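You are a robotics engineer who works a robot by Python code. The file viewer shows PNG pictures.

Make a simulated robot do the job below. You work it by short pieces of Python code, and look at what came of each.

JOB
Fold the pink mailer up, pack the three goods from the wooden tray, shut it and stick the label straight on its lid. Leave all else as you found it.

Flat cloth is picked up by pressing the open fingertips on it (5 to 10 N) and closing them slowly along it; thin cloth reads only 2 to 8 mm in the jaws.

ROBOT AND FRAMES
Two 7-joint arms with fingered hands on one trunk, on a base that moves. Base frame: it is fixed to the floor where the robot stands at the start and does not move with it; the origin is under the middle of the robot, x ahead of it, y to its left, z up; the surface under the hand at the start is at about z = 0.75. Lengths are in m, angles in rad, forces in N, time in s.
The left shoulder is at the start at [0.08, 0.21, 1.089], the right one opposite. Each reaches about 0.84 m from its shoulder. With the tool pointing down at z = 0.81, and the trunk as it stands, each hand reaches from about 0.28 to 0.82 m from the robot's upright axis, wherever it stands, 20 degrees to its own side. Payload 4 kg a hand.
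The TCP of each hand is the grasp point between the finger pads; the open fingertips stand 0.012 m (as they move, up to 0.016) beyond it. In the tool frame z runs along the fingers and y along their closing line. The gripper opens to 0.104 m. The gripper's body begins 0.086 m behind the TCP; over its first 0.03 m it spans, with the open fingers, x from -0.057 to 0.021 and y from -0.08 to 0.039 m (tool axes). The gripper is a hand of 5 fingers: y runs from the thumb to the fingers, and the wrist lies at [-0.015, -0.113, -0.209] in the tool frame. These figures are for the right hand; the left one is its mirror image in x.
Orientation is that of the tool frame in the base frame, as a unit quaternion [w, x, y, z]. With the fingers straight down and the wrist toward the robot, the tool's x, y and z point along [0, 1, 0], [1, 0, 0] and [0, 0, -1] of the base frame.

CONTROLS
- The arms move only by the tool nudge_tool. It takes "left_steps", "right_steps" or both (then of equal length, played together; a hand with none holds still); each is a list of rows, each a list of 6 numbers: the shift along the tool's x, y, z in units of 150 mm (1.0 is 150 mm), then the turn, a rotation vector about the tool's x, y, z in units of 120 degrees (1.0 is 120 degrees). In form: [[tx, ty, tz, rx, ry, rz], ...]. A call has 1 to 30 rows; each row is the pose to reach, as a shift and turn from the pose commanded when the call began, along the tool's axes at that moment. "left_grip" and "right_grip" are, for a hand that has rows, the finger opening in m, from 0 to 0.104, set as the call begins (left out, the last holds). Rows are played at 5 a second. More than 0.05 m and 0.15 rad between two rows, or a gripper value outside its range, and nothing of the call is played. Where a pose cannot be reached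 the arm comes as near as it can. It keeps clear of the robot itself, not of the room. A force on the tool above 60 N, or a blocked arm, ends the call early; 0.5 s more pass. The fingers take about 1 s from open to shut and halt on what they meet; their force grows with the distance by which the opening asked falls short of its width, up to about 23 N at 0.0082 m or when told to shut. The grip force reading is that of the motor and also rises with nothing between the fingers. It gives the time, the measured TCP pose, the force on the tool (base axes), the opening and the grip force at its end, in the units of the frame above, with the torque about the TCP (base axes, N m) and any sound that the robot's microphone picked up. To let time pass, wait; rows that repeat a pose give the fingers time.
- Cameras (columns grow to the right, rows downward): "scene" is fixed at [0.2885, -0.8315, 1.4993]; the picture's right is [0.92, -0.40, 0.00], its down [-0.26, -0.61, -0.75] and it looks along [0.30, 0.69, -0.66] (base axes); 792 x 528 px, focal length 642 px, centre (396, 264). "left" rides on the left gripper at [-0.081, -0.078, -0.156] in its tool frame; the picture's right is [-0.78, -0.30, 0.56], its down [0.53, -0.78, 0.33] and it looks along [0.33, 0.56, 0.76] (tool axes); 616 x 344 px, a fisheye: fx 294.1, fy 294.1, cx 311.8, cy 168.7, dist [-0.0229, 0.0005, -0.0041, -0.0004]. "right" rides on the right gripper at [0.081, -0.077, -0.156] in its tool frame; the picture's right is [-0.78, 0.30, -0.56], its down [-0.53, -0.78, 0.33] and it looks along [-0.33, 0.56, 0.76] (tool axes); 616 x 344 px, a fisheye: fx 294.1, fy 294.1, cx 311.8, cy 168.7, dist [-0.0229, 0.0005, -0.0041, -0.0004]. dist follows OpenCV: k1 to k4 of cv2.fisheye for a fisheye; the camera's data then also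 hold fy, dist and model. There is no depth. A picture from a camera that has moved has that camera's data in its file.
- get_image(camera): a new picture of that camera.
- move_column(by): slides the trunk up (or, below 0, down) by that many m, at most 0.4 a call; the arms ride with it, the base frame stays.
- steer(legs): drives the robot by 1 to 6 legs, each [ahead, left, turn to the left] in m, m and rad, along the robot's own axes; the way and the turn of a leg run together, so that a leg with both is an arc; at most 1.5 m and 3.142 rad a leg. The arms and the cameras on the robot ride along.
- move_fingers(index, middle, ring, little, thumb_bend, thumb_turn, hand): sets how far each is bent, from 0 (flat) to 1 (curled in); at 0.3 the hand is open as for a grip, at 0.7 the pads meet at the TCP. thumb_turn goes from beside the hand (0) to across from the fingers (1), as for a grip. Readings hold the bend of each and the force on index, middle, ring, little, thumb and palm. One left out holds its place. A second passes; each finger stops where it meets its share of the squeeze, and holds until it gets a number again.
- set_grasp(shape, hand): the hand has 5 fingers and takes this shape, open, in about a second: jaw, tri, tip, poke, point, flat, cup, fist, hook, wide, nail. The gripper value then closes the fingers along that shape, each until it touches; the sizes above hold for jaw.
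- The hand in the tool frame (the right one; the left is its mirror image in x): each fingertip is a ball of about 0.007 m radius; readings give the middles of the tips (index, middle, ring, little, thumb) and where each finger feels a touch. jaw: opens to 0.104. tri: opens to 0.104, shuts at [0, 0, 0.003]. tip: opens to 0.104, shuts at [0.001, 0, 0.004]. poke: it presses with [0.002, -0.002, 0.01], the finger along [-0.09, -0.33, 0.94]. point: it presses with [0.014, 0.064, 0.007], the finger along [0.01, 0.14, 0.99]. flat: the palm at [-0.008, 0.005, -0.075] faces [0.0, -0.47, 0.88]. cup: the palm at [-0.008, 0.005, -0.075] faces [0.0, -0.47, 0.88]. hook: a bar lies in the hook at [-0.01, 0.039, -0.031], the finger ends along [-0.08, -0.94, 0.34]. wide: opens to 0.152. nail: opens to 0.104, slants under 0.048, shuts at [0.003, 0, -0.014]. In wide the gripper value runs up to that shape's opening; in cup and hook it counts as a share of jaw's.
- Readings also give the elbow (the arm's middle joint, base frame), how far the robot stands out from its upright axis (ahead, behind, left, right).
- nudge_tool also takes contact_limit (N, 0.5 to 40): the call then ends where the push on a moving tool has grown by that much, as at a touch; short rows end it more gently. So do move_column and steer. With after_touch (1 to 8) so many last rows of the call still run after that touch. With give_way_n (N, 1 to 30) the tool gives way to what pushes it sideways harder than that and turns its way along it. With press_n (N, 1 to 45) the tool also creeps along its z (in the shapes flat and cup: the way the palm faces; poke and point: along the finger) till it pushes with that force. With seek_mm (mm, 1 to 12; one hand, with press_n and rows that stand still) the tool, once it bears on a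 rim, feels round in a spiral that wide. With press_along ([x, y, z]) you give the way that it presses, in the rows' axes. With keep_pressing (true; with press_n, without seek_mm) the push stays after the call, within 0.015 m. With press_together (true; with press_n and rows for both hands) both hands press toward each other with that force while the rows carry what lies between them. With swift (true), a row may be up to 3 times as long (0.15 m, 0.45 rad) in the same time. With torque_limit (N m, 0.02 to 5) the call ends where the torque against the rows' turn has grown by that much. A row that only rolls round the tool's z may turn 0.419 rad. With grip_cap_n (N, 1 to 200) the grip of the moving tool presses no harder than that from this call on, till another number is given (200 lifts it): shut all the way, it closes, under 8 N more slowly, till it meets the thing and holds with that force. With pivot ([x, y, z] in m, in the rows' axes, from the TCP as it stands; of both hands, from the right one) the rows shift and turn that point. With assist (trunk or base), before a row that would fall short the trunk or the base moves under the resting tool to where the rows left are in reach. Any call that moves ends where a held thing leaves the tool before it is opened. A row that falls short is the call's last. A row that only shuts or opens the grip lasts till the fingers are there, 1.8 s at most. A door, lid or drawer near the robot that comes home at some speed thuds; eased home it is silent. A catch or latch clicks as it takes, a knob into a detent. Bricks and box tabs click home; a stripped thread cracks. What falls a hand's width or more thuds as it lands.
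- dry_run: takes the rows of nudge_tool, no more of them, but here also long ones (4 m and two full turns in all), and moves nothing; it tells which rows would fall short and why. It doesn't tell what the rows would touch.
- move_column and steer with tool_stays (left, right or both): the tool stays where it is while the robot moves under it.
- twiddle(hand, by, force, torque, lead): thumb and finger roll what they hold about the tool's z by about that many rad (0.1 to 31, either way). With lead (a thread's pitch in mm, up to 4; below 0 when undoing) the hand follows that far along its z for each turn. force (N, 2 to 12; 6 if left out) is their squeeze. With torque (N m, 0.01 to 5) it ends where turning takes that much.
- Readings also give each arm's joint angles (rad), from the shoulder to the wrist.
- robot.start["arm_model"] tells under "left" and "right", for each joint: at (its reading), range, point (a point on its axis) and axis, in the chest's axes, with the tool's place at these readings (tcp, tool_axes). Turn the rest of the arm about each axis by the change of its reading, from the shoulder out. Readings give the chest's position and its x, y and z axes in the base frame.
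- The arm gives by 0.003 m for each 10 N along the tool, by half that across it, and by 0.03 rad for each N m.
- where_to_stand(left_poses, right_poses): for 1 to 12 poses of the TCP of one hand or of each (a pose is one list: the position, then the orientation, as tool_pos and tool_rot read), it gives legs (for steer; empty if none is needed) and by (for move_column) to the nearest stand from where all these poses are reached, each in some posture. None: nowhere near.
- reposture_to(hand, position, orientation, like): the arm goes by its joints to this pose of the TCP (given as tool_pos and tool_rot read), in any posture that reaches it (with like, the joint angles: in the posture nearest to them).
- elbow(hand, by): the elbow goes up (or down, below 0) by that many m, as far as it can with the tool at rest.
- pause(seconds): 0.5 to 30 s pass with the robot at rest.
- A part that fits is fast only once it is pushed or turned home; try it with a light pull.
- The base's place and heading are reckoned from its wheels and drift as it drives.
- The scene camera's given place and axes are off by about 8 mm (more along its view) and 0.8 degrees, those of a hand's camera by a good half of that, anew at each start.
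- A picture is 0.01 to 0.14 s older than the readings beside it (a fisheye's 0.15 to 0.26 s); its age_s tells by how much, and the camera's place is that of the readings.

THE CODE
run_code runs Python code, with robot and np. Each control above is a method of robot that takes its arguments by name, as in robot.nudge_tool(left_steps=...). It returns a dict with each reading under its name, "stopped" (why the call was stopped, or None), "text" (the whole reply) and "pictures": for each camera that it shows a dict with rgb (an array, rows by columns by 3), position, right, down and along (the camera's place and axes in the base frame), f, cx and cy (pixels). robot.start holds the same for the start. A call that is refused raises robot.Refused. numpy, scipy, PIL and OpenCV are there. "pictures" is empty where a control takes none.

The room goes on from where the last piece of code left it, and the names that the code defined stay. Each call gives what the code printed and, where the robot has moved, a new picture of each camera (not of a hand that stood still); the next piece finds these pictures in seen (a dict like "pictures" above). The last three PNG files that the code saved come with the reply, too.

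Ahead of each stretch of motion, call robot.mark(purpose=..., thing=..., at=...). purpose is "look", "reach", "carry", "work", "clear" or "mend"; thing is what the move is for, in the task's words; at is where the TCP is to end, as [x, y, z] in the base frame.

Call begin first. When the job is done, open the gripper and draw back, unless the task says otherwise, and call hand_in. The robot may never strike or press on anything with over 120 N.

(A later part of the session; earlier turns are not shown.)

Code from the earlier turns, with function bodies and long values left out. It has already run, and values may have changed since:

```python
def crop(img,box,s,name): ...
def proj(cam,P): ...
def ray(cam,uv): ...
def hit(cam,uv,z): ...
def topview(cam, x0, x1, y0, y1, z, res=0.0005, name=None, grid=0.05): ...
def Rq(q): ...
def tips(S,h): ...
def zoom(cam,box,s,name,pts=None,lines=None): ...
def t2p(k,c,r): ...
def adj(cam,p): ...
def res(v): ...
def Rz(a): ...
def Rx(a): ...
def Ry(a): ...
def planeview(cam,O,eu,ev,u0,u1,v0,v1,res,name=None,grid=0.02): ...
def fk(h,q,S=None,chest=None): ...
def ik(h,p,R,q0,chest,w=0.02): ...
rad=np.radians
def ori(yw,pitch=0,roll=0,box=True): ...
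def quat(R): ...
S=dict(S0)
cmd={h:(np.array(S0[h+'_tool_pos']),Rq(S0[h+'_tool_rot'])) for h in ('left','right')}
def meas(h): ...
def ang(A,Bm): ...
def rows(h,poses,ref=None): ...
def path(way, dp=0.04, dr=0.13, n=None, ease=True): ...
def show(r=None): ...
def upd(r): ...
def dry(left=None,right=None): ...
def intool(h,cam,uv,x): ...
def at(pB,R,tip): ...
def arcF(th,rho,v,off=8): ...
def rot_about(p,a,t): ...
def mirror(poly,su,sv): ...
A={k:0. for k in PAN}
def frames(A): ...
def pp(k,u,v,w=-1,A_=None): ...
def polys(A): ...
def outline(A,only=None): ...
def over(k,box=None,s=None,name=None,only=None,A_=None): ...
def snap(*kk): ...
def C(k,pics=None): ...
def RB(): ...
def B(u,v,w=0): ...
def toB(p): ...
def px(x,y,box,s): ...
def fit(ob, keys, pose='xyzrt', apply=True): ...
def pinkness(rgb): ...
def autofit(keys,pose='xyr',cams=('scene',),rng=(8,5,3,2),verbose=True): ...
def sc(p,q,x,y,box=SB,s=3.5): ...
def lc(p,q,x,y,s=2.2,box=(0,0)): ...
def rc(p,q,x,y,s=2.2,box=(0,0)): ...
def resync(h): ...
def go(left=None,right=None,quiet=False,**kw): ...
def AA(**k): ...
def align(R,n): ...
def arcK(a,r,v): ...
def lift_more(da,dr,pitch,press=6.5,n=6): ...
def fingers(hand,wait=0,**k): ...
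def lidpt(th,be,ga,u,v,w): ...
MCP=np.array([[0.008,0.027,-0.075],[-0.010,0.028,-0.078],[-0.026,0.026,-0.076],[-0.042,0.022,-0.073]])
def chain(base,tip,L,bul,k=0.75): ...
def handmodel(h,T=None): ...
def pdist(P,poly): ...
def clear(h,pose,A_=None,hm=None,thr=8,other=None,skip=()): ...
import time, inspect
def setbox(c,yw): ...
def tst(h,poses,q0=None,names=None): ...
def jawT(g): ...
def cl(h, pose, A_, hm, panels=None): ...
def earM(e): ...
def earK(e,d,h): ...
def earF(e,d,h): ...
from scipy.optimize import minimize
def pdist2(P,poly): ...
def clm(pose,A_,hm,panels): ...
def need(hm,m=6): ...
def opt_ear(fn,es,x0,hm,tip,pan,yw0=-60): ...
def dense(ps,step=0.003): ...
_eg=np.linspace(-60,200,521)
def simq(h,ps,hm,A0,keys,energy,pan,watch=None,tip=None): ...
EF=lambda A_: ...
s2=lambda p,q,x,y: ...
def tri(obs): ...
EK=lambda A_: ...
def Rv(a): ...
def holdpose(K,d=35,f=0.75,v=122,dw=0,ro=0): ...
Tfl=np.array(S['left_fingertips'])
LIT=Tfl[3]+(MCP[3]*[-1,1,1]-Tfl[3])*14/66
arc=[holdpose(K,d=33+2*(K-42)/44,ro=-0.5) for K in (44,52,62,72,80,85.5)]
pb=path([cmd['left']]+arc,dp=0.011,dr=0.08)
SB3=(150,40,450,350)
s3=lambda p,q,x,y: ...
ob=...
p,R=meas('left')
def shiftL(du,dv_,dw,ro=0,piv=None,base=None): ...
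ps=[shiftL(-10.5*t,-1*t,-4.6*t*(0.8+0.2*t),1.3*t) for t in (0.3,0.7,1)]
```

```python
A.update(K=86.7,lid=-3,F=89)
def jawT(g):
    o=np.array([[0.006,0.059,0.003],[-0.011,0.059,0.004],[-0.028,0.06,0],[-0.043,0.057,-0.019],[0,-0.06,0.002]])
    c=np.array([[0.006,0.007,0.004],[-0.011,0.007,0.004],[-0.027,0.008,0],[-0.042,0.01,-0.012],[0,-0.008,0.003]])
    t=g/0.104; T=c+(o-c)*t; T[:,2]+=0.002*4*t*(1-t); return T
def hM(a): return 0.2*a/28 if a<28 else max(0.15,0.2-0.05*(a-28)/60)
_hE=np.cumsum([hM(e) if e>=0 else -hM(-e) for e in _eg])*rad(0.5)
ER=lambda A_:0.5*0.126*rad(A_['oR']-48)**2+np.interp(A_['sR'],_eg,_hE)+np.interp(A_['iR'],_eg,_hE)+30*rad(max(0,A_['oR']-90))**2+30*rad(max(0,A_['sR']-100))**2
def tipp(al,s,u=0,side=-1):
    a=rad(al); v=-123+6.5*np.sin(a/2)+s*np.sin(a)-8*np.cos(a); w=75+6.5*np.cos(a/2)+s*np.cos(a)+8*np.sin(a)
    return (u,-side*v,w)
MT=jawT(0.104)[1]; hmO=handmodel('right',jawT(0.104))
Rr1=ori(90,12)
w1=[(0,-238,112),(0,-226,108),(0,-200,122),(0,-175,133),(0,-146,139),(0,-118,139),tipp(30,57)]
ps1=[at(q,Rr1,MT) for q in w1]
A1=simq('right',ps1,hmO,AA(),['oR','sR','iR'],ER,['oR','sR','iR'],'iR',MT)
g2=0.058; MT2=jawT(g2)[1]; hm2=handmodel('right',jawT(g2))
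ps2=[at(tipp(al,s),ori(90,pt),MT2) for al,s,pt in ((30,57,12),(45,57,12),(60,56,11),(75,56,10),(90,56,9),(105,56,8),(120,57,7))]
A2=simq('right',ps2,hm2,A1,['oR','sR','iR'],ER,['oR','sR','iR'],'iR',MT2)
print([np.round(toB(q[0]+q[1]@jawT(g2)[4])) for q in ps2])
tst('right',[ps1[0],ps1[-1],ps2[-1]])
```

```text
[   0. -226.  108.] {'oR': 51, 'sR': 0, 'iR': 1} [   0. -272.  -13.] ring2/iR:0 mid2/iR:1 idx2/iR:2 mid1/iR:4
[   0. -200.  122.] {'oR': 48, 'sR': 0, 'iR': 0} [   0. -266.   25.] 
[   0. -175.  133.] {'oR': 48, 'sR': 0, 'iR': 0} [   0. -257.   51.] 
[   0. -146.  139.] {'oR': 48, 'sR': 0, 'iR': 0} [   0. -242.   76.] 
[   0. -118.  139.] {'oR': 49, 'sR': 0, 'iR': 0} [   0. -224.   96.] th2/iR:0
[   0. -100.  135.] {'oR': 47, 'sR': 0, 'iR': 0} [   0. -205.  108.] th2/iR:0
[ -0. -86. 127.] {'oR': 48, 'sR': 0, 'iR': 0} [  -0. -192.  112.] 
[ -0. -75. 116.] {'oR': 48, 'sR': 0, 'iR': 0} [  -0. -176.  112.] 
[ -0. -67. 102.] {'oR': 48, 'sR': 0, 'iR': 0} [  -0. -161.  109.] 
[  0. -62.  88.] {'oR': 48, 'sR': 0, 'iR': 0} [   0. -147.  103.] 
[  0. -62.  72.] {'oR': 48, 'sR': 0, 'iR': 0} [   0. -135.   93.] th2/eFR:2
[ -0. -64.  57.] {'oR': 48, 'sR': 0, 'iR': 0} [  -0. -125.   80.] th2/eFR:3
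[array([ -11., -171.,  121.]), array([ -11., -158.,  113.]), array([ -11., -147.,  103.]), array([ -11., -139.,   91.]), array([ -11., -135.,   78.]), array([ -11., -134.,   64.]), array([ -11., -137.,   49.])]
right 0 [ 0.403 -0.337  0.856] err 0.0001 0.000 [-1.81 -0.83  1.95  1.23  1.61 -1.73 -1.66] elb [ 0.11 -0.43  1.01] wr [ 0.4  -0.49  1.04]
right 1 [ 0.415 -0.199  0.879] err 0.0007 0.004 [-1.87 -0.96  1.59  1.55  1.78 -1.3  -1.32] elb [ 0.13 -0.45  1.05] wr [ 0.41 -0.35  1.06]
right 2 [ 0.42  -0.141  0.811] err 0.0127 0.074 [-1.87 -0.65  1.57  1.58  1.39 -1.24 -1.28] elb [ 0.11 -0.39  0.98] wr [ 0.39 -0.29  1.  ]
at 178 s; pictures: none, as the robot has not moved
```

```python
def simq(h,ps,hm,A0,keys,energy,pan,watch=None,tip=None,step=0.0015,bd=1.6):
    A_=dict(A0); x=np.array([A_[k] for k in keys],float)
    for p,R,last in dense(ps,step):
        def f(x):
            A_.update(zip(keys,x)); D=clm((p,R),A_,hm,pan)[:-1]
            return energy(A_)*1000+3.0*(np.maximum(0,-D.min(1))**2).sum()
        x=minimize(f,x,method='L-BFGS-B',bounds=[(v-bd,v+bd) for v in x],options=dict(eps=0.01,maxiter=12)).x; A_.update(zip(keys,x))
        if last:
            s=''
            if watch:
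                Mi=frames(A_)[watch]; s=np.round((toB(p+R@tip)-Mi[:3,3])@Mi[:3,:3])
            print(np.round(toB(p+R@tip)),{k:round(A_[k]) for k in keys},s,clear(h,(p,R),A_,hm,thr=4))
    return A_
w1=[(0,-238,110),(0,-226,104),(0,-200,118),(0,-175,130),(0,-146,137),(0,-118,138),tipp(30,57)]
ps1=[at(q,Rr1,MT) for q in w1]
t0=time.time()
A1=simq('right',ps1,hmO,AA(),['oR','sR','iR'],ER,['iR'],'iR',MT); print(time.time()-t0)
resync('right'); r0=cmd['right']; pm=meas('right')[0]
way=[(pm+[0,0,0.004],r0[1]),(pm+[0,0,0.045],r0[1]),(B(-62,-105,150),ori(38,-2)),(B(-30,-235,165),ori(72,6)),at((0,-246,128),ori(88,11),MT),ps1[0]]
pa=path(way,dp=0.04); print(len(pa))
hm5=handmodel('right',jawT(0.09)); hmF=handmodel('left')
for q in pa: print(np.round(toB(q[0])),clear('right',q,AA(),hmO,other=(hmF,meas('left'))))
dry(right=pa+ps1[1:]+ps2[1:])
```

```text
[   0. -226.  104.] {'oR': 51, 'sR': 0, 'iR': 0} [   0. -269.  -15.] ring2/iR:0 mid2/iR:1 mid1/iR:2 idx2/iR:2 ring1/iR:4
[   0. -200.  118.] {'oR': 60, 'sR': 2, 'iR': 2} [   0. -264.  -13.] ring2/iR:0 mid1/iR:1 mid2/iR:1 ring1/iR:2 idx2/iR:2 idx1/iR:3 lit2/iR:4
[   0. -175.  130.] {'oR': 69, 'sR': 3, 'iR': 3} [   0. -263.  -10.] ring2/iR:0 idx2/iR:1 mid2/iR:1 mid1/iR:2 ring1/iR:3
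[   0. -146.  137.] {'oR': 80, 'sR': 5, 'iR': 5} [   0. -262.   -9.] ring2/iR:0 mid2/iR:0 idx2/iR:0
[   0. -118.  138.] {'oR': 90, 'sR': 6, 'iR': 6} [   0. -262.   -9.] mid2/iR:0 idx2/iR:0 ring2/iR:1
[   0. -100.  135.] {'oR': 90, 'sR': 15, 'iR': 14} [   0. -262.   -9.] mid2/iR:0 idx2/iR:0 ring2/iR:2
24.541188716888428
14
[-78. -41.  69.] 
[-78. -41.  97.] 
[-76. -52. 118.] 
[-71. -72. 135.] 
[-65. -95. 147.] 
[ -59. -117.  153.] 
[ -53. -142.  157.] 
[ -46. -168.  161.] 
[ -39. -197.  164.] 
[ -32. -225.  165.] 
[ -25. -257.  160.] 
[ -17. -294.  139.] 
[ -12. -304.  117.] 
[ -11. -297.  102.] 
every row is in reach
right fingertips at the last pose, as now bent (base frame): [[0.415, -0.137, 0.807], [0.43, -0.14, 0.806], [0.446, -0.145, 0.811], [0.462, -0.145, 0.821], [0.418, -0.15, 0.806]]
at 178 s; pictures: scene
```

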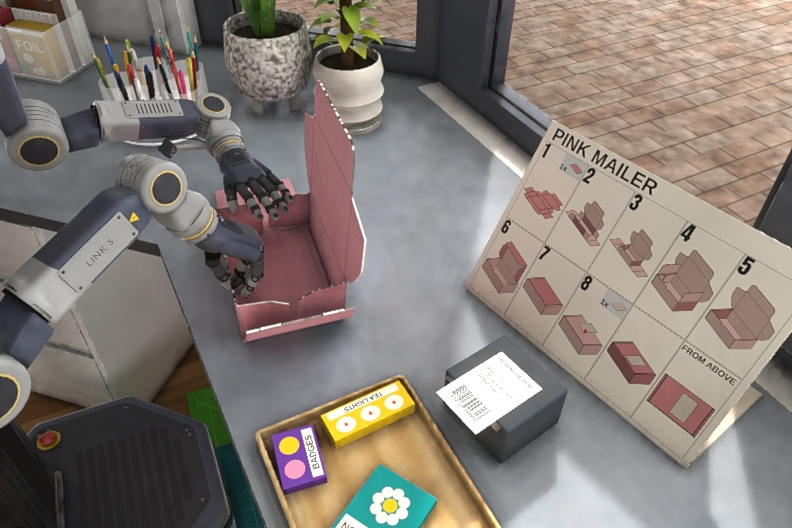

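```python
first=[(pm+[0,0,0.001],r0[1]),(pm+[0,0,0.004],r0[1])]
robot.mark(purpose='reach',thing="the mailer's right side flap, from outside",at=list(pa[-1][0]))
r=go(right=first+pa,right_grip=0.104)
print(np.round(toB(tips(S,'right')),1),S['right_fingertips'],meas('right')[0]-pa[-1][0])
snap(); over('scene',box=SB3,s=3.5); over('left'); over('right')
```

```text
t 182.8 stopped: None
left B [-21.  137.8   9.8] xyz [0.4317 0.097  0.7623] F [-1.0, -0.3, 7.2] gap 0.096 ff [0.0, 0.1, 0.0, 4.6, 3.4, 0.0] elb [0.1235, 0.266, 0.9266] err [ 0.4 -1.6  5.5] 0.029
right B [ -12.9 -298.3  104.6] xyz [ 0.4009 -0.3381  0.8571] F [-0.1, 0.5, 0.3] gap 0.0959 ff [0.0, 0.0, 0.0, 0.0, 0.1, 0.1] elb [0.1298, -0.3769, 0.9755] err [0. 0. 0.] 0.014
  > left_touch: [-, -, -, [0.0553, 0.0624, -0.0348], [-0.0343, 0.041, -0.0496]]
  > right joints allow a turn about the tool's z of: [2.967, -1.745]
[[ -18.  -240.1  113.7]
 [  -1.  -239.3  111.7]
 [  15.5 -239.1  116.6]
 [  29.8 -250.5  131.9]
 [ -13.  -357.    91.7]] [[0.0056, 0.0588, 0.0031], [-0.0114, 0.0593, 0.005], [-0.0279, 0.0606, 0.0001], [-0.0421, 0.0527, -0.0174], [-0.0004, -0.0601, 0.0006]] [-0.00204131 -0.00159419  0.0029542 ]
at 183 s; pictures: scene, right, o_scene.png, o_left.png, o_right.png
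```

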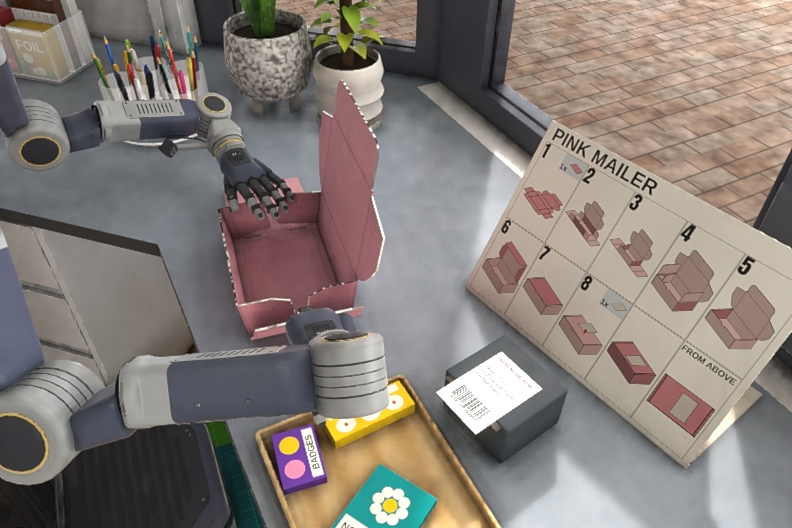

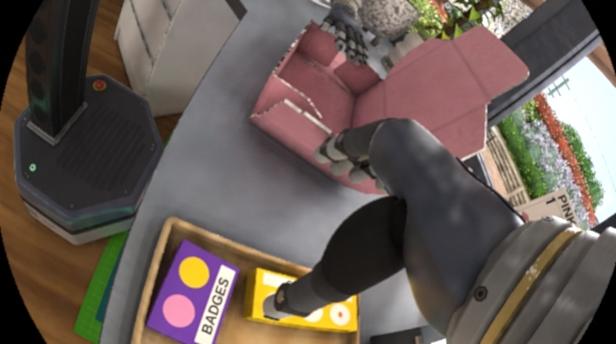

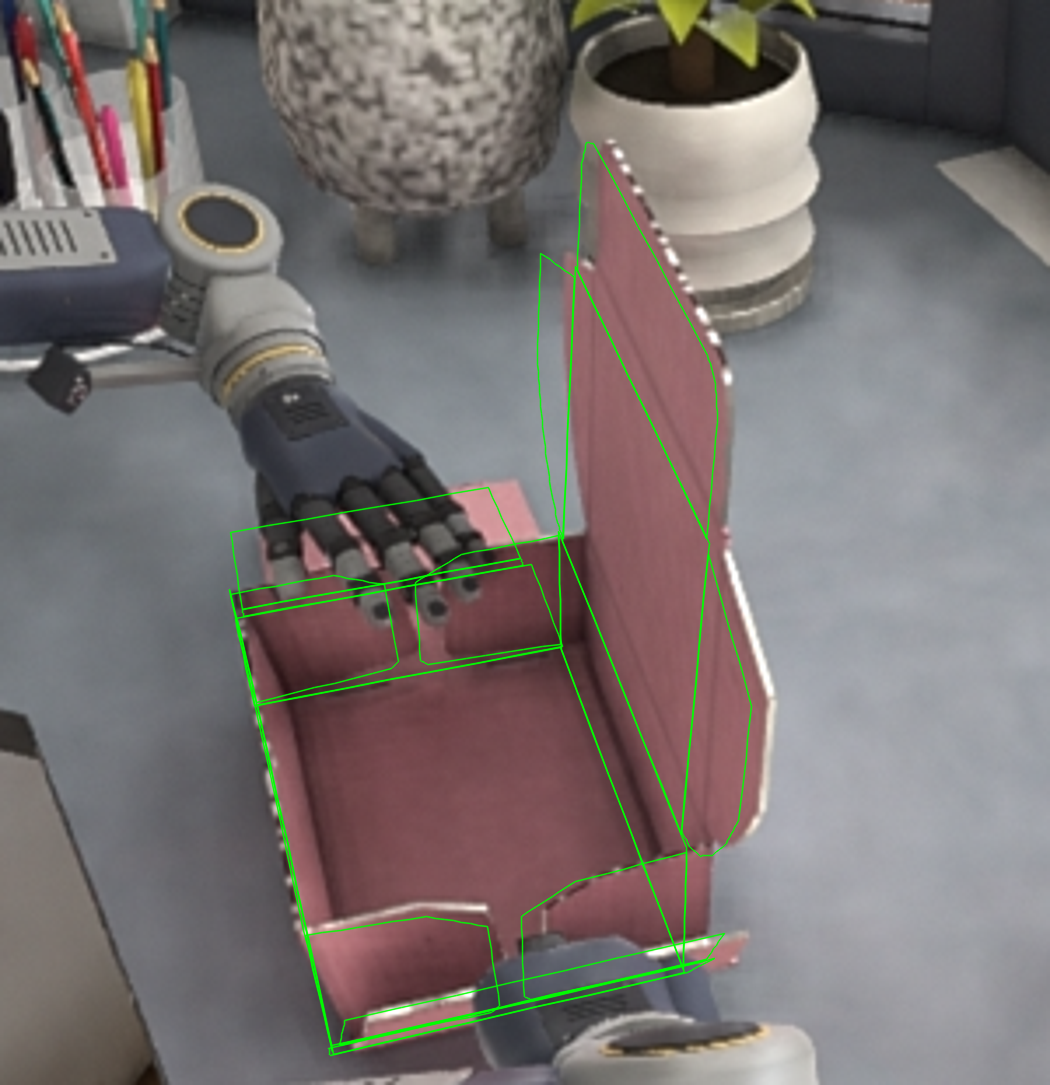

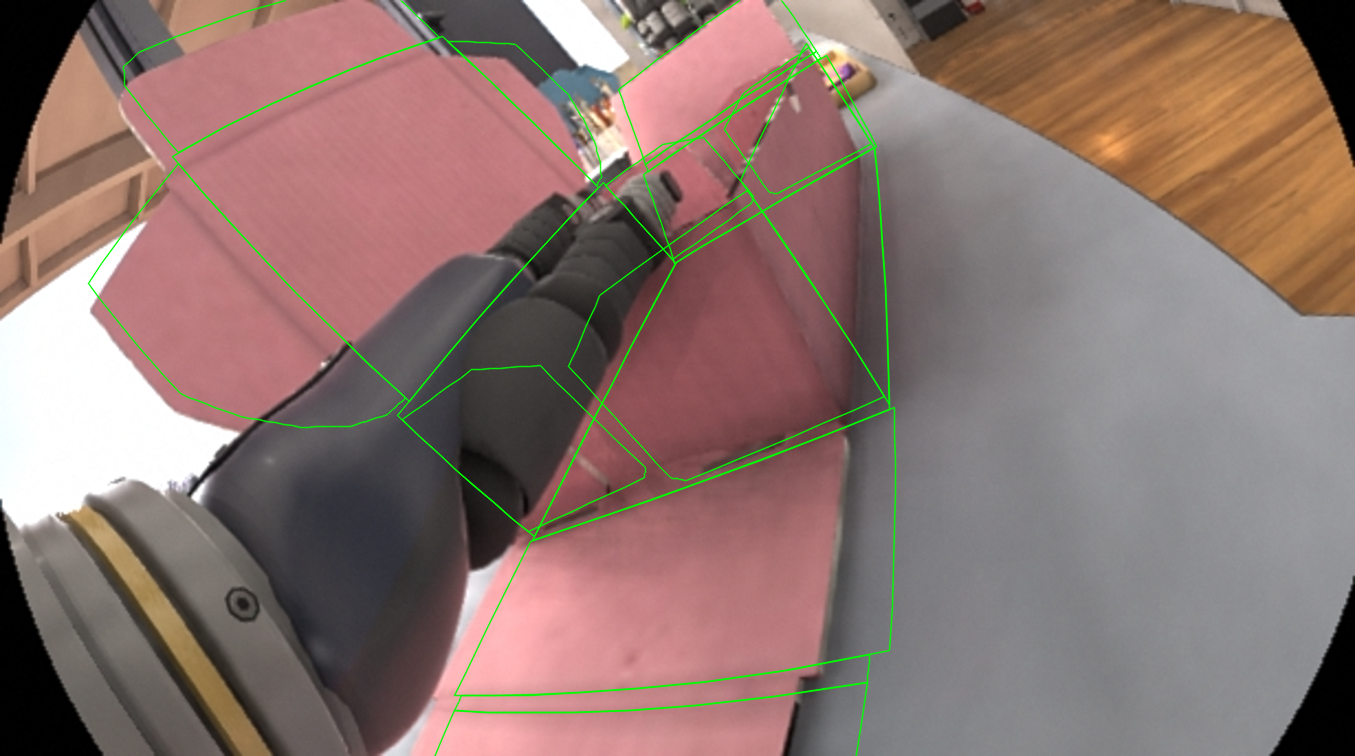

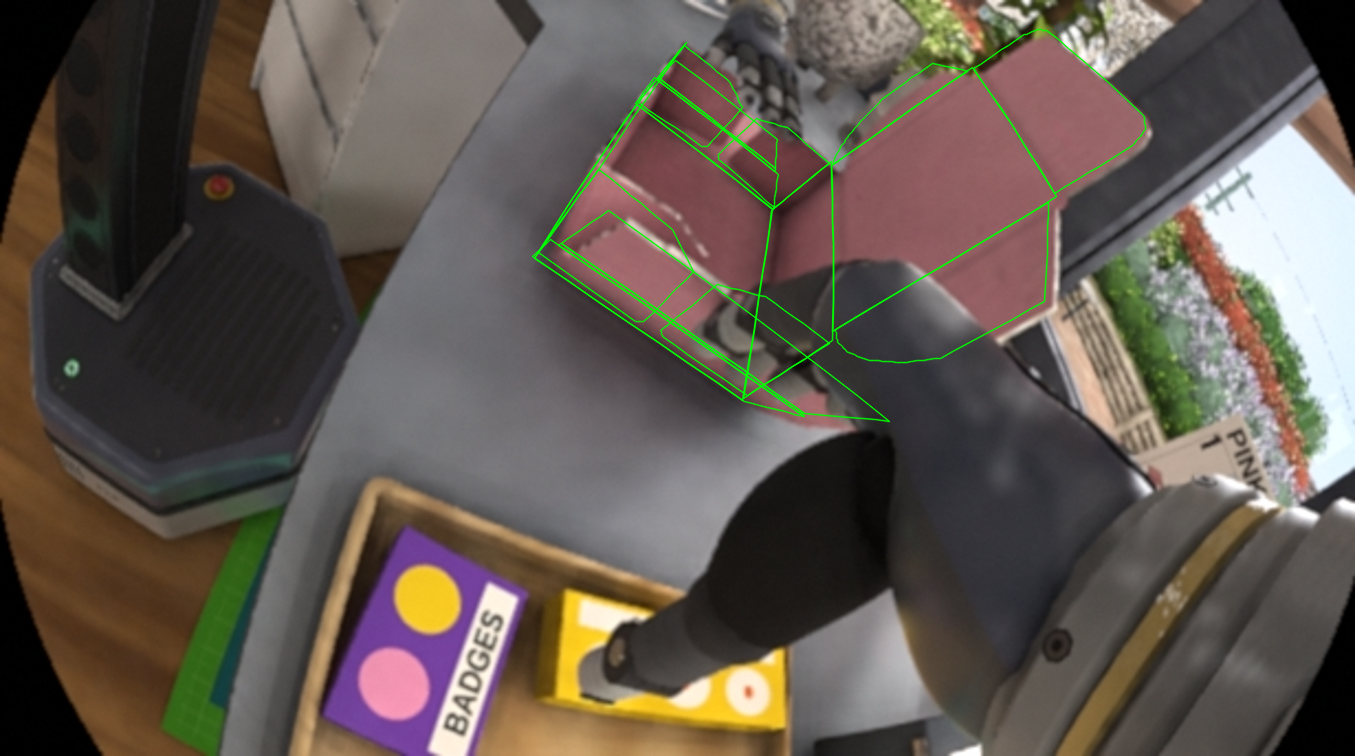

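```python
ob=[s3('iL',(73,278),516,481),s3('lid',(154.5,112),586,535),s3('dL',(279,179),568,256),s3('dR',(279,-179),774,699),s3('base',(79,123),586,645),s3('base',(-79,123),292,700),
    s3('eFR',(-149,-171),420,906),s3('eFR',(-136,-195),487,908),s3('eFR',(-152,-121),305,931),s3('eKR',(136,-195),544,914),s3('iR',(73,-278),746,934),s3('eKR',(152,-121),711,850),
    lc('oL',(-80.5,199),822,675),lc('base',(-79,123),848,440),lc('base',(57,117),545,527),lc('base',(27,117),597,508),lc('dL',(279,179),92,312),lc('F',(-155,121),727,195),
    rc('eFR',(-136,-195),707,254),rc('dR',(279,-179),1056,308),rc('base',(79,123),781,214),rc('lid',(154.5,112),840,170)]
fit(ob,['F','K','lid','oR','eFR','eKR'],pose='xyr')
over('scene',box=(190,160,400,350),s=6); over('left'); over('right',box=(220,0,420,200),s=6)
p,R=meas('left'); print([np.round(toB(p+R@np.array(t)),1) for t in S['left_touch'] if t],np.round(toB(tips(S,'left')),1),S['left_fingertips'])
```

```text
c [ 0.4521 -0.0409  0.7525] yaw -6.0 tilt [0. 0.] {'F': np.float64(80.7), 'K': np.float64(86.9), 'lid': np.float64(-4.0), 'oR': np.float64(48.5), 'eFR': np.float64(86.1), 'eKR': np.float64(82.7)} res [0.6 0.3 2.4 0.2 1.8 3.3 1.4 0.7 1.  0.1 0.1 2.2 0.2 4.1 1.1 0.8 5.  0.1
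 2.2 2.  1.3 1.7]
[array([ 28.7, 116.1,  71.4]), array([-64.5, 118.5,  74.2])] [[-27.8  66.2  82. ]
 [ -2.1  61.3  82.6]
 [ 16.5  75.5  81.3]
 [ 30.6 106.1  74.3]
 [-67.2 103.2  81.2]] [[-0.0123, 0.0961, -0.0248], [0.0113, 0.1062, -0.0196], [0.033, 0.0981, -0.0237], [0.0545, 0.0726, -0.0319], [-0.0409, 0.0566, -0.0479]]
at 183 s; pictures: o_scene.png, o_left.png, o_right.png
```

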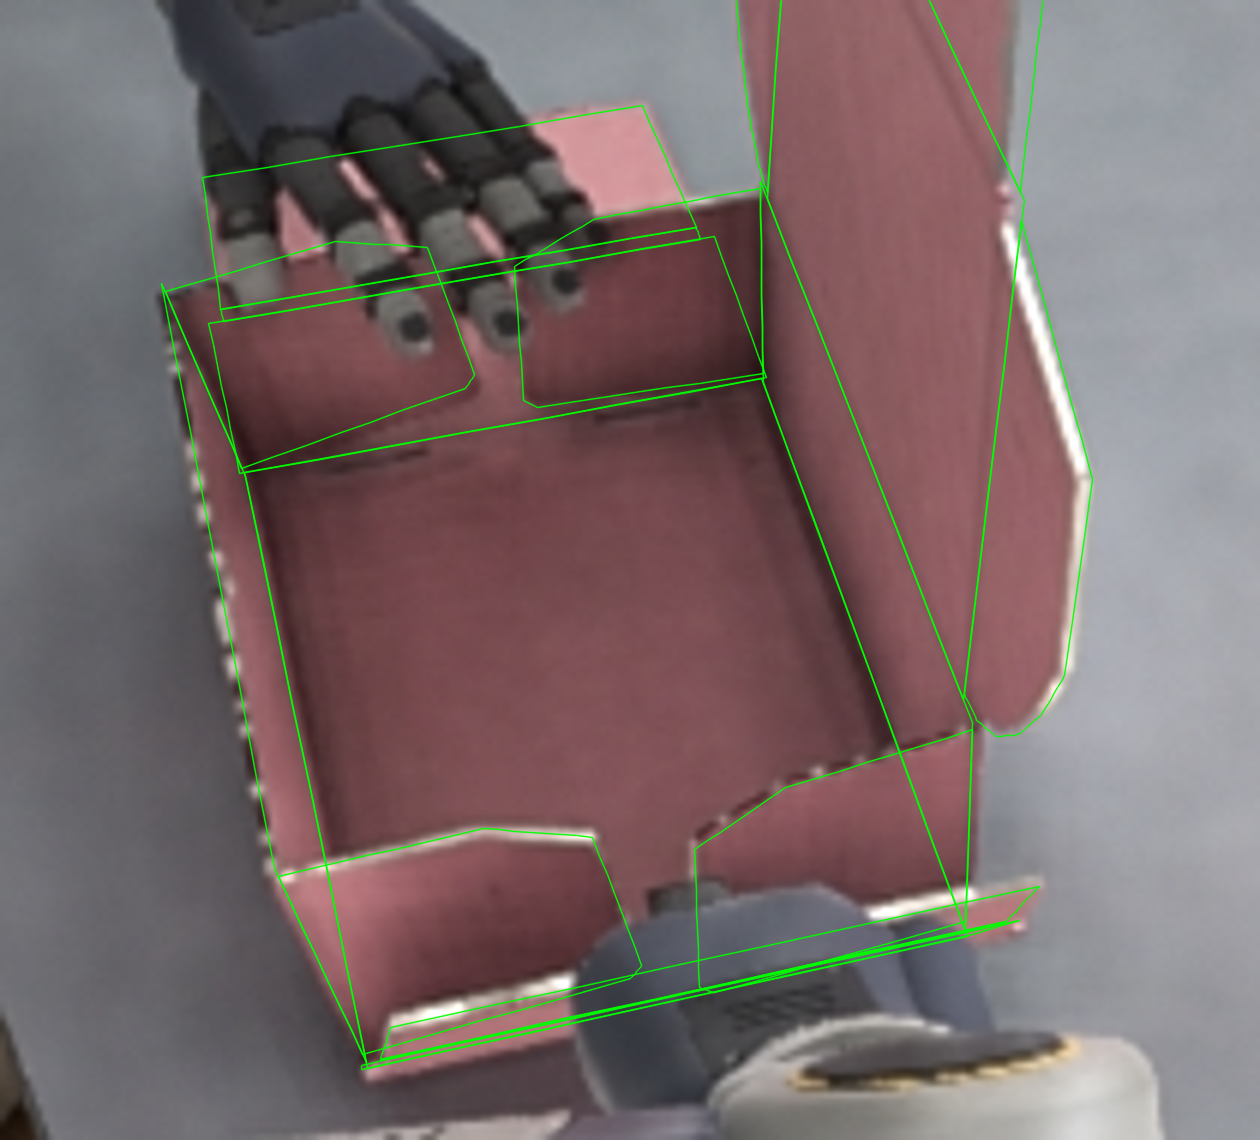

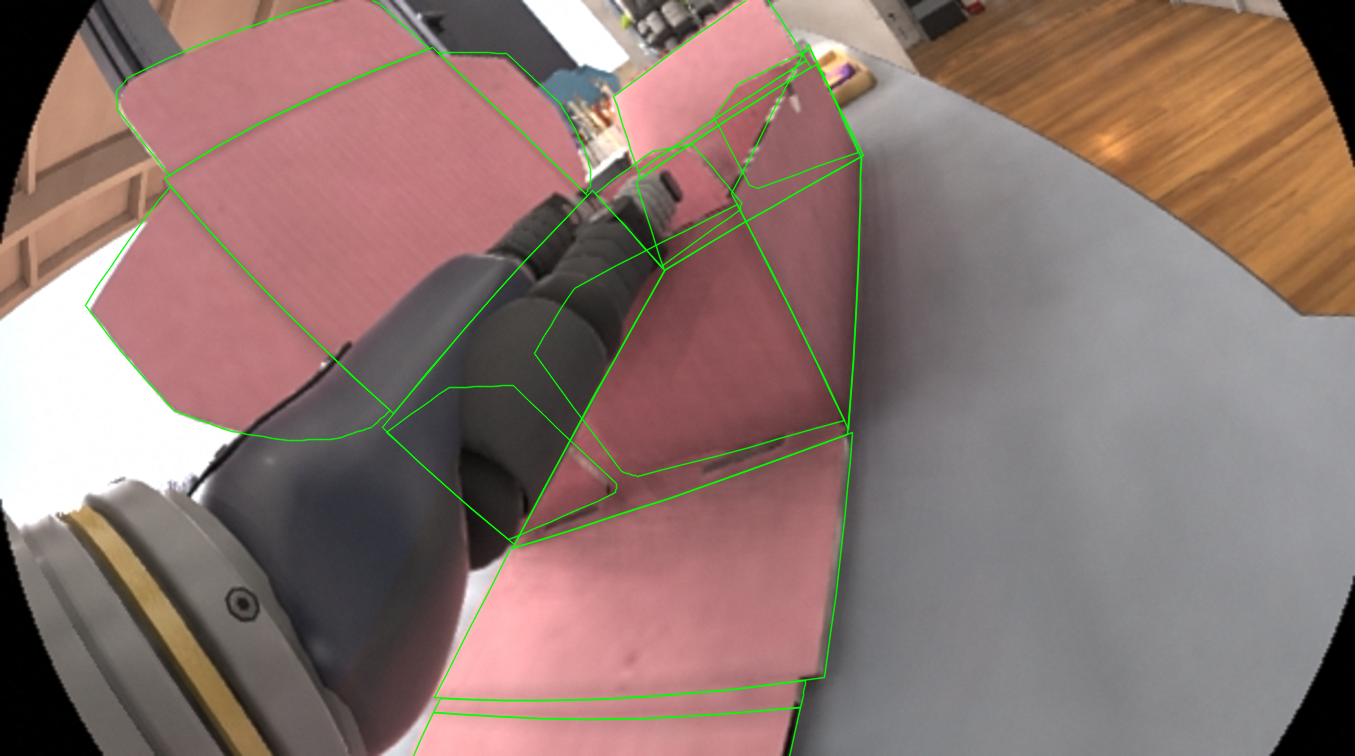

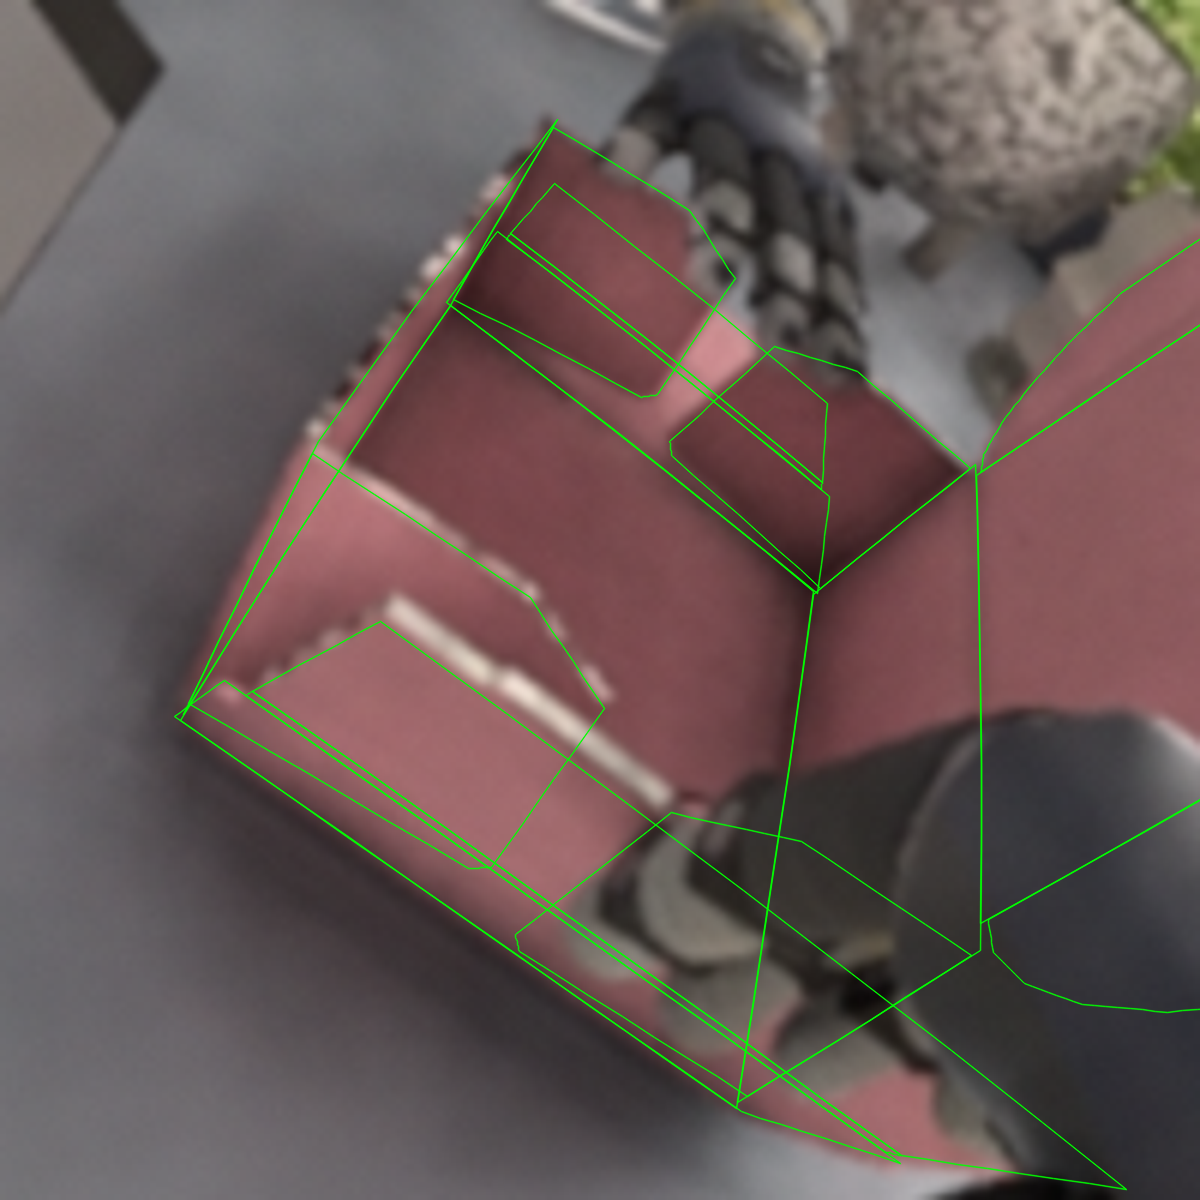

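```python
MT=np.array(S['right_fingertips'][1]); hmO=handmodel('right')
Rr1=ori(90,12)
w1=[(-4,-230,105),(0,-202,117),(0,-175,130),(0,-146,137),(0,-118,138),tipp(26,57)]
ps1=[at(q,Rr1,MT) for q in w1]
pr=path([cmd['right']]+ps1,dp=0.017); print(len(pr))
THc=np.array([-0.0343,0.041,-0.0496])
pl=[shiftL(3.8*t,0,-1.0*t,-1.8*t,piv=THc) for t in (0.35,0.75,1)]; pl+= [pl[-1]]*(len(pr)-3)
robot.mark(purpose='work',thing="the mailer's right side wall: raise it against the ears",at=list(pr[-1][0]))
r=go(left=pl,right=pr)
print(np.round(toB(tips(S,'right')),1),meas('right')[0]-pr[-1][0])
A.update(F=83.5,K=84,oR=90,sR=13,iR=13,eFR=90,eKR=90)
snap(); over('scene',box=(190,140,400,350),s=5); over('left'); over('right')
```

```text
11
t 186.2 stopped: None
left B [-28.5 136.1   7.4] xyz [0.4379 0.0974 0.7599] F [1.2, 0.5, 8.3] gap 0.096 ff [0.0, 0.0, 0.0, 1.8, 6.2, 0.1] elb [0.1242, 0.2686, 0.929] err [ 0.8 -0.5  3.2] 0.01
right B [  -9.4 -162.6  125.2] xyz [ 0.4258 -0.2016  0.8777] F [-0.5, -1.6, -0.4] gap 0.0954 ff [0.9, 0.7, 0.0, 0.0, 0.1, 0.1] elb [0.1415, -0.3492, 0.9612] err [0. 0. 0.] 0.01
  > left_touch: [-, -, -, [0.0547, 0.0606, -0.0444], [-0.0359, 0.0396, -0.0499]]
  > right_touch: [[0.0104, 0.0644, 0.0081], [-0.0091, 0.0629, 0.0083], -, -, -]
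  > left joints allow a turn about the tool's z of: [1.745, -2.967]
  > right joints allow a turn about the tool's z of: [2.618, -2.269]
[[ -15.7 -105.3  132.9]
 [   2.1 -103.5  132.1]
 [  18.6 -103.2  137.1]
 [  32.  -113.7  153.6]
 [  -9.2 -221.3  112.6]] [ 1.96917162e-03  2.77505182e-05 -3.43320997e-03]
at 187 s; pictures: scene, right, left, o_scene.png, o_left.png, o_right.png
```

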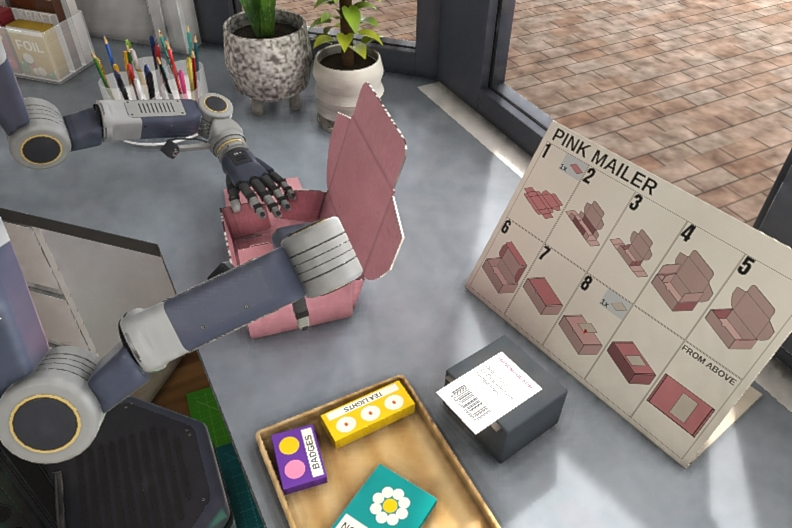

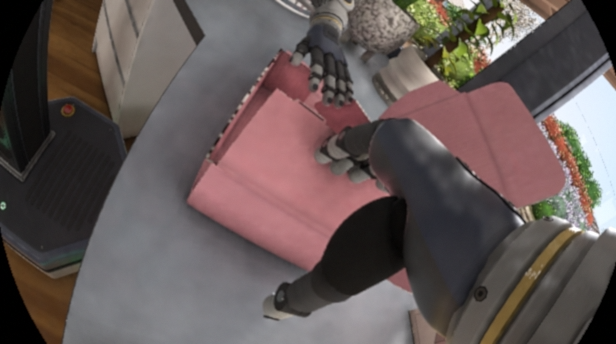

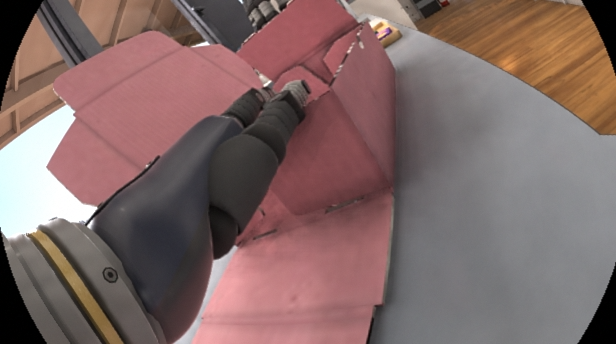

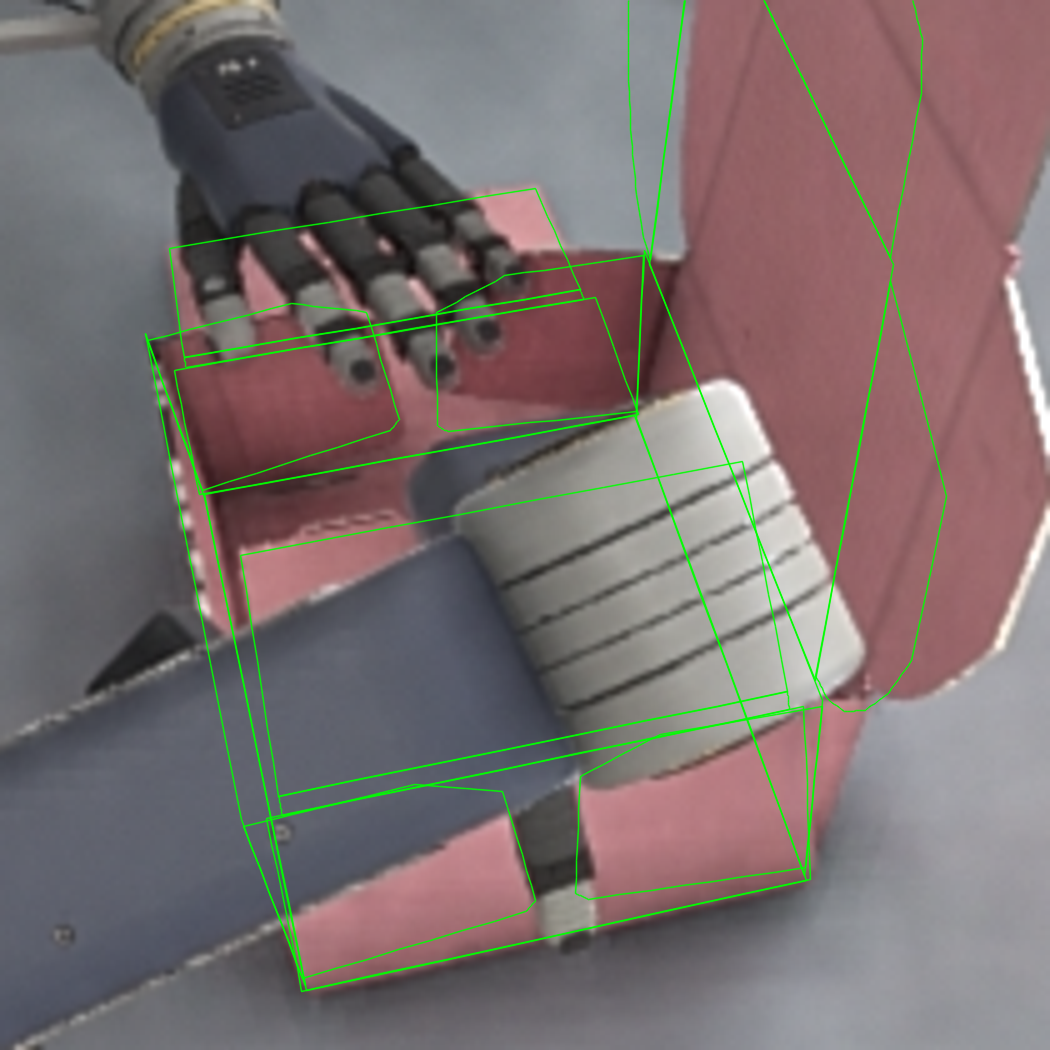

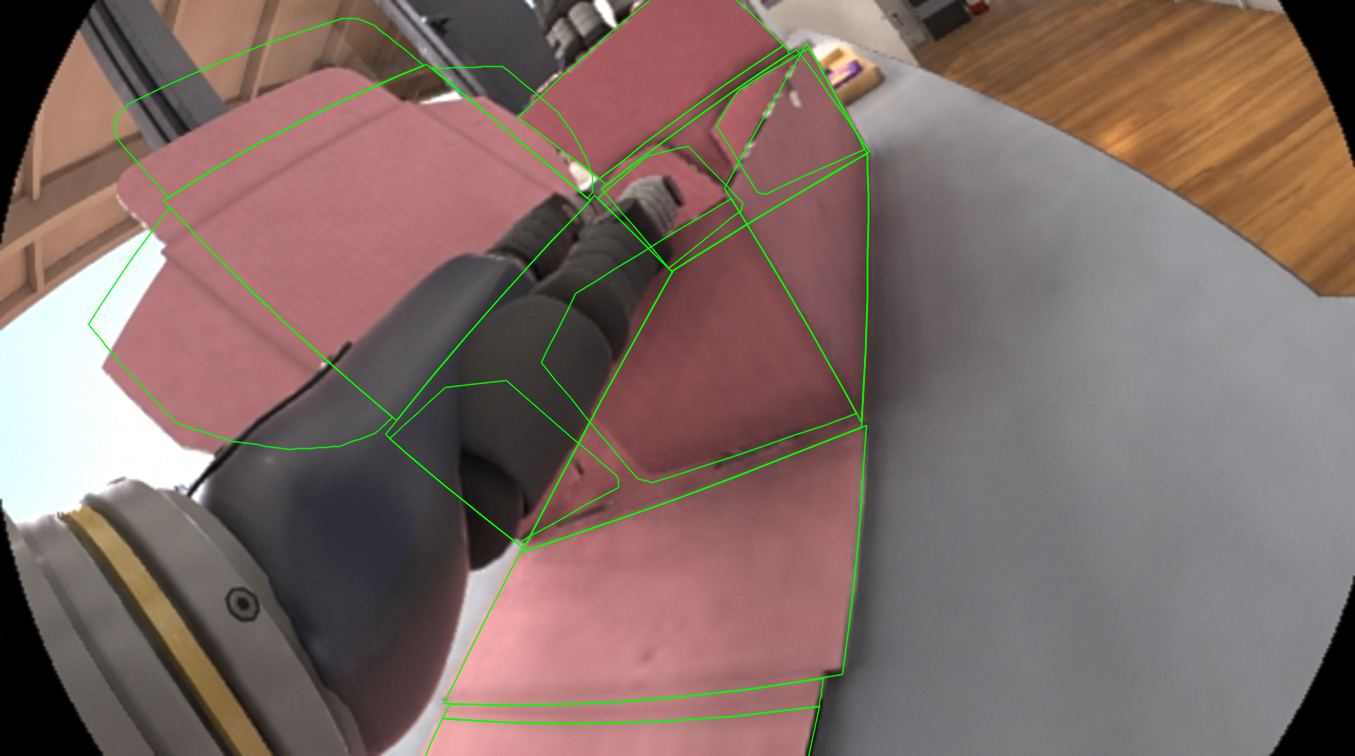

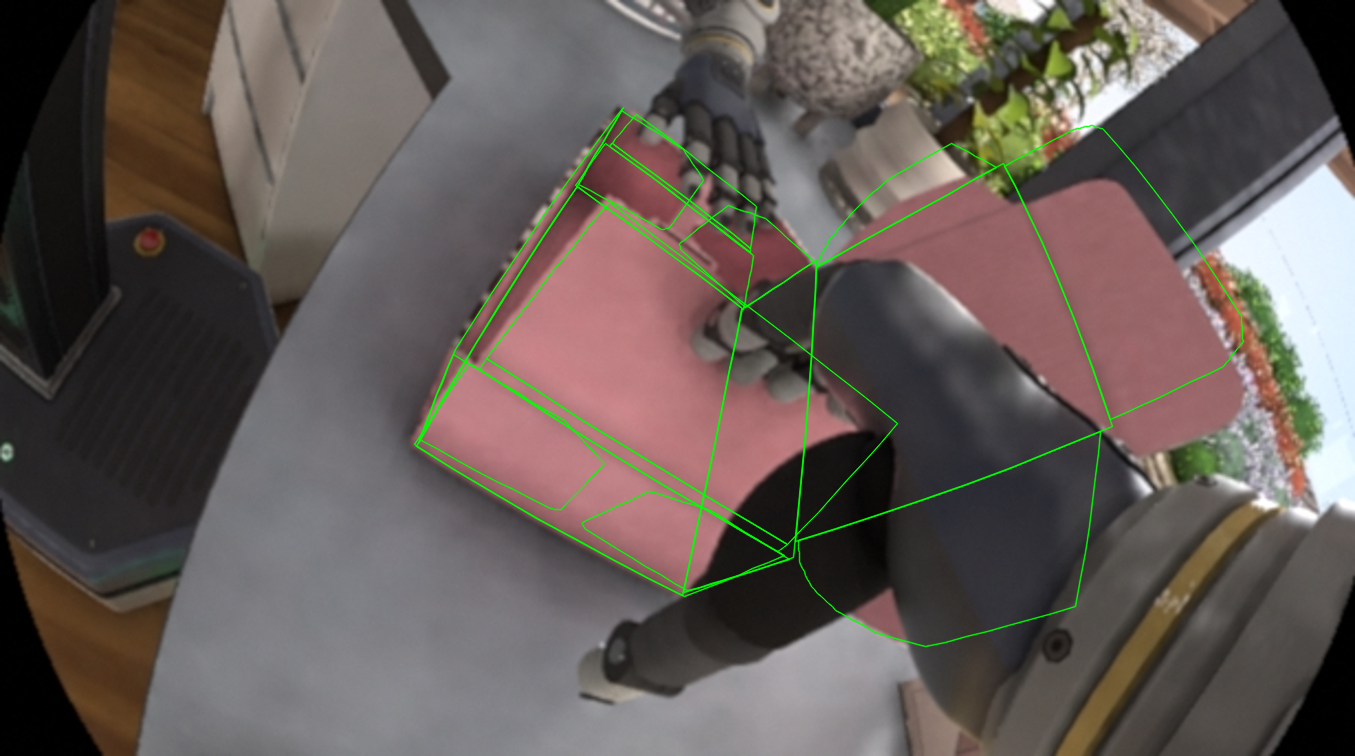

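```python
SB4=(190,140,400,350); s4=lambda p,q,x,y: sc(p,q,x,y,SB4,5)
ob=[s4('lid',(154.5,112),684,262),s4('lid',(154.5,-112),866,690),s4('dR',(279,-179),1052,500),s4('F',(-155,121),153,338),s4('base',(79,-123),810,878),s4('base',(-79,-123),302,990),s4('iL',(73,278),538,186),s4('iL',(-73,278),166,247),
    s4('iR',(-73,-278),240,553),s4('eKL',(84,194),446,392),
    lc('dL',(279,179),103,367),lc('dR',(279,-179),482,97),lc('F',(-155,121),728,186),lc('oL',(-80.5,199),843,670),lc('base',(-79,123),864,426),lc('eFR',(-136,-195),714,126),lc('iR',(73,-278),521,116),
    rc('iR',(-73,-278),610,198),rc('base',(-79,-123),416,444),rc('dL',(279,179),980,179),rc('eFR',(-152,-121),461,353)]
fit(ob,['F','K','lid','sR','iR','eKL','eFR'],pose='xyr')
over('scene',box=SB4,s=5); over('left',box=(200,0,420,160),s=5.5)
p,R=meas('left'); print([np.round(toB(p+R@np.array(t)),1) for t in S['left_touch'] if t],np.round(toB(tips(S,'left')),1),S['left_fingertips'])
for hh,d in ((73,0),(70,50),(57,74)): print(np.round(pp('eKL',79+hh,121+d),1),np.round(pp('eFL',-79-hh,121+d),1),np.round(pp('eKR',79+hh,-121-d),1))
```

```text
c [ 0.4515 -0.0414  0.7525] yaw -6.0 tilt [0. 0.] {'F': np.float64(83.2), 'K': np.float64(71.3), 'lid': np.float64(0.8), 'sR': np.float64(25.5), 'iR': np.float64(-0.5), 'eKL': np.float64(89.2), 'eFR': np.float64(94.5)} res [1.6 2.2 1.3 1.8 1.2 0.4 0.8 0.2 0.6 0.1 2.7 1.1 1.6 0.2 2.2 0.4 1.4 1.9
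 0.6 4.9 4.6]
[array([ 32.9, 124.6,  76.6]), array([-60.1, 121. ,  71.2])] [[-21.3  68.1  79.9]
 [  4.5  63.3  80.6]
 [ 23.1  77.7  79.5]
 [ 37.8 108.8  77.2]
 [-60.1 104.2  77.8]] [[-0.0123, 0.0961, -0.0248], [0.0113, 0.1062, -0.0196], [0.033, 0.0981, -0.0237], [0.0553, 0.0749, -0.036], [-0.0404, 0.0568, -0.0468]]
[102.3 121.   68.2] [-87.7 121.   71.5] [ 102.3 -121.    68.2]
[ 54.  121.7  81.3] [-37.8 124.4  74.4] [  54.  -121.    81.3]
[ 27.1 122.   76.7] [-12.5 126.1  64.4] [  27.1 -121.    76.7]
at 187 s; pictures: o_scene.png, o_left.png
```

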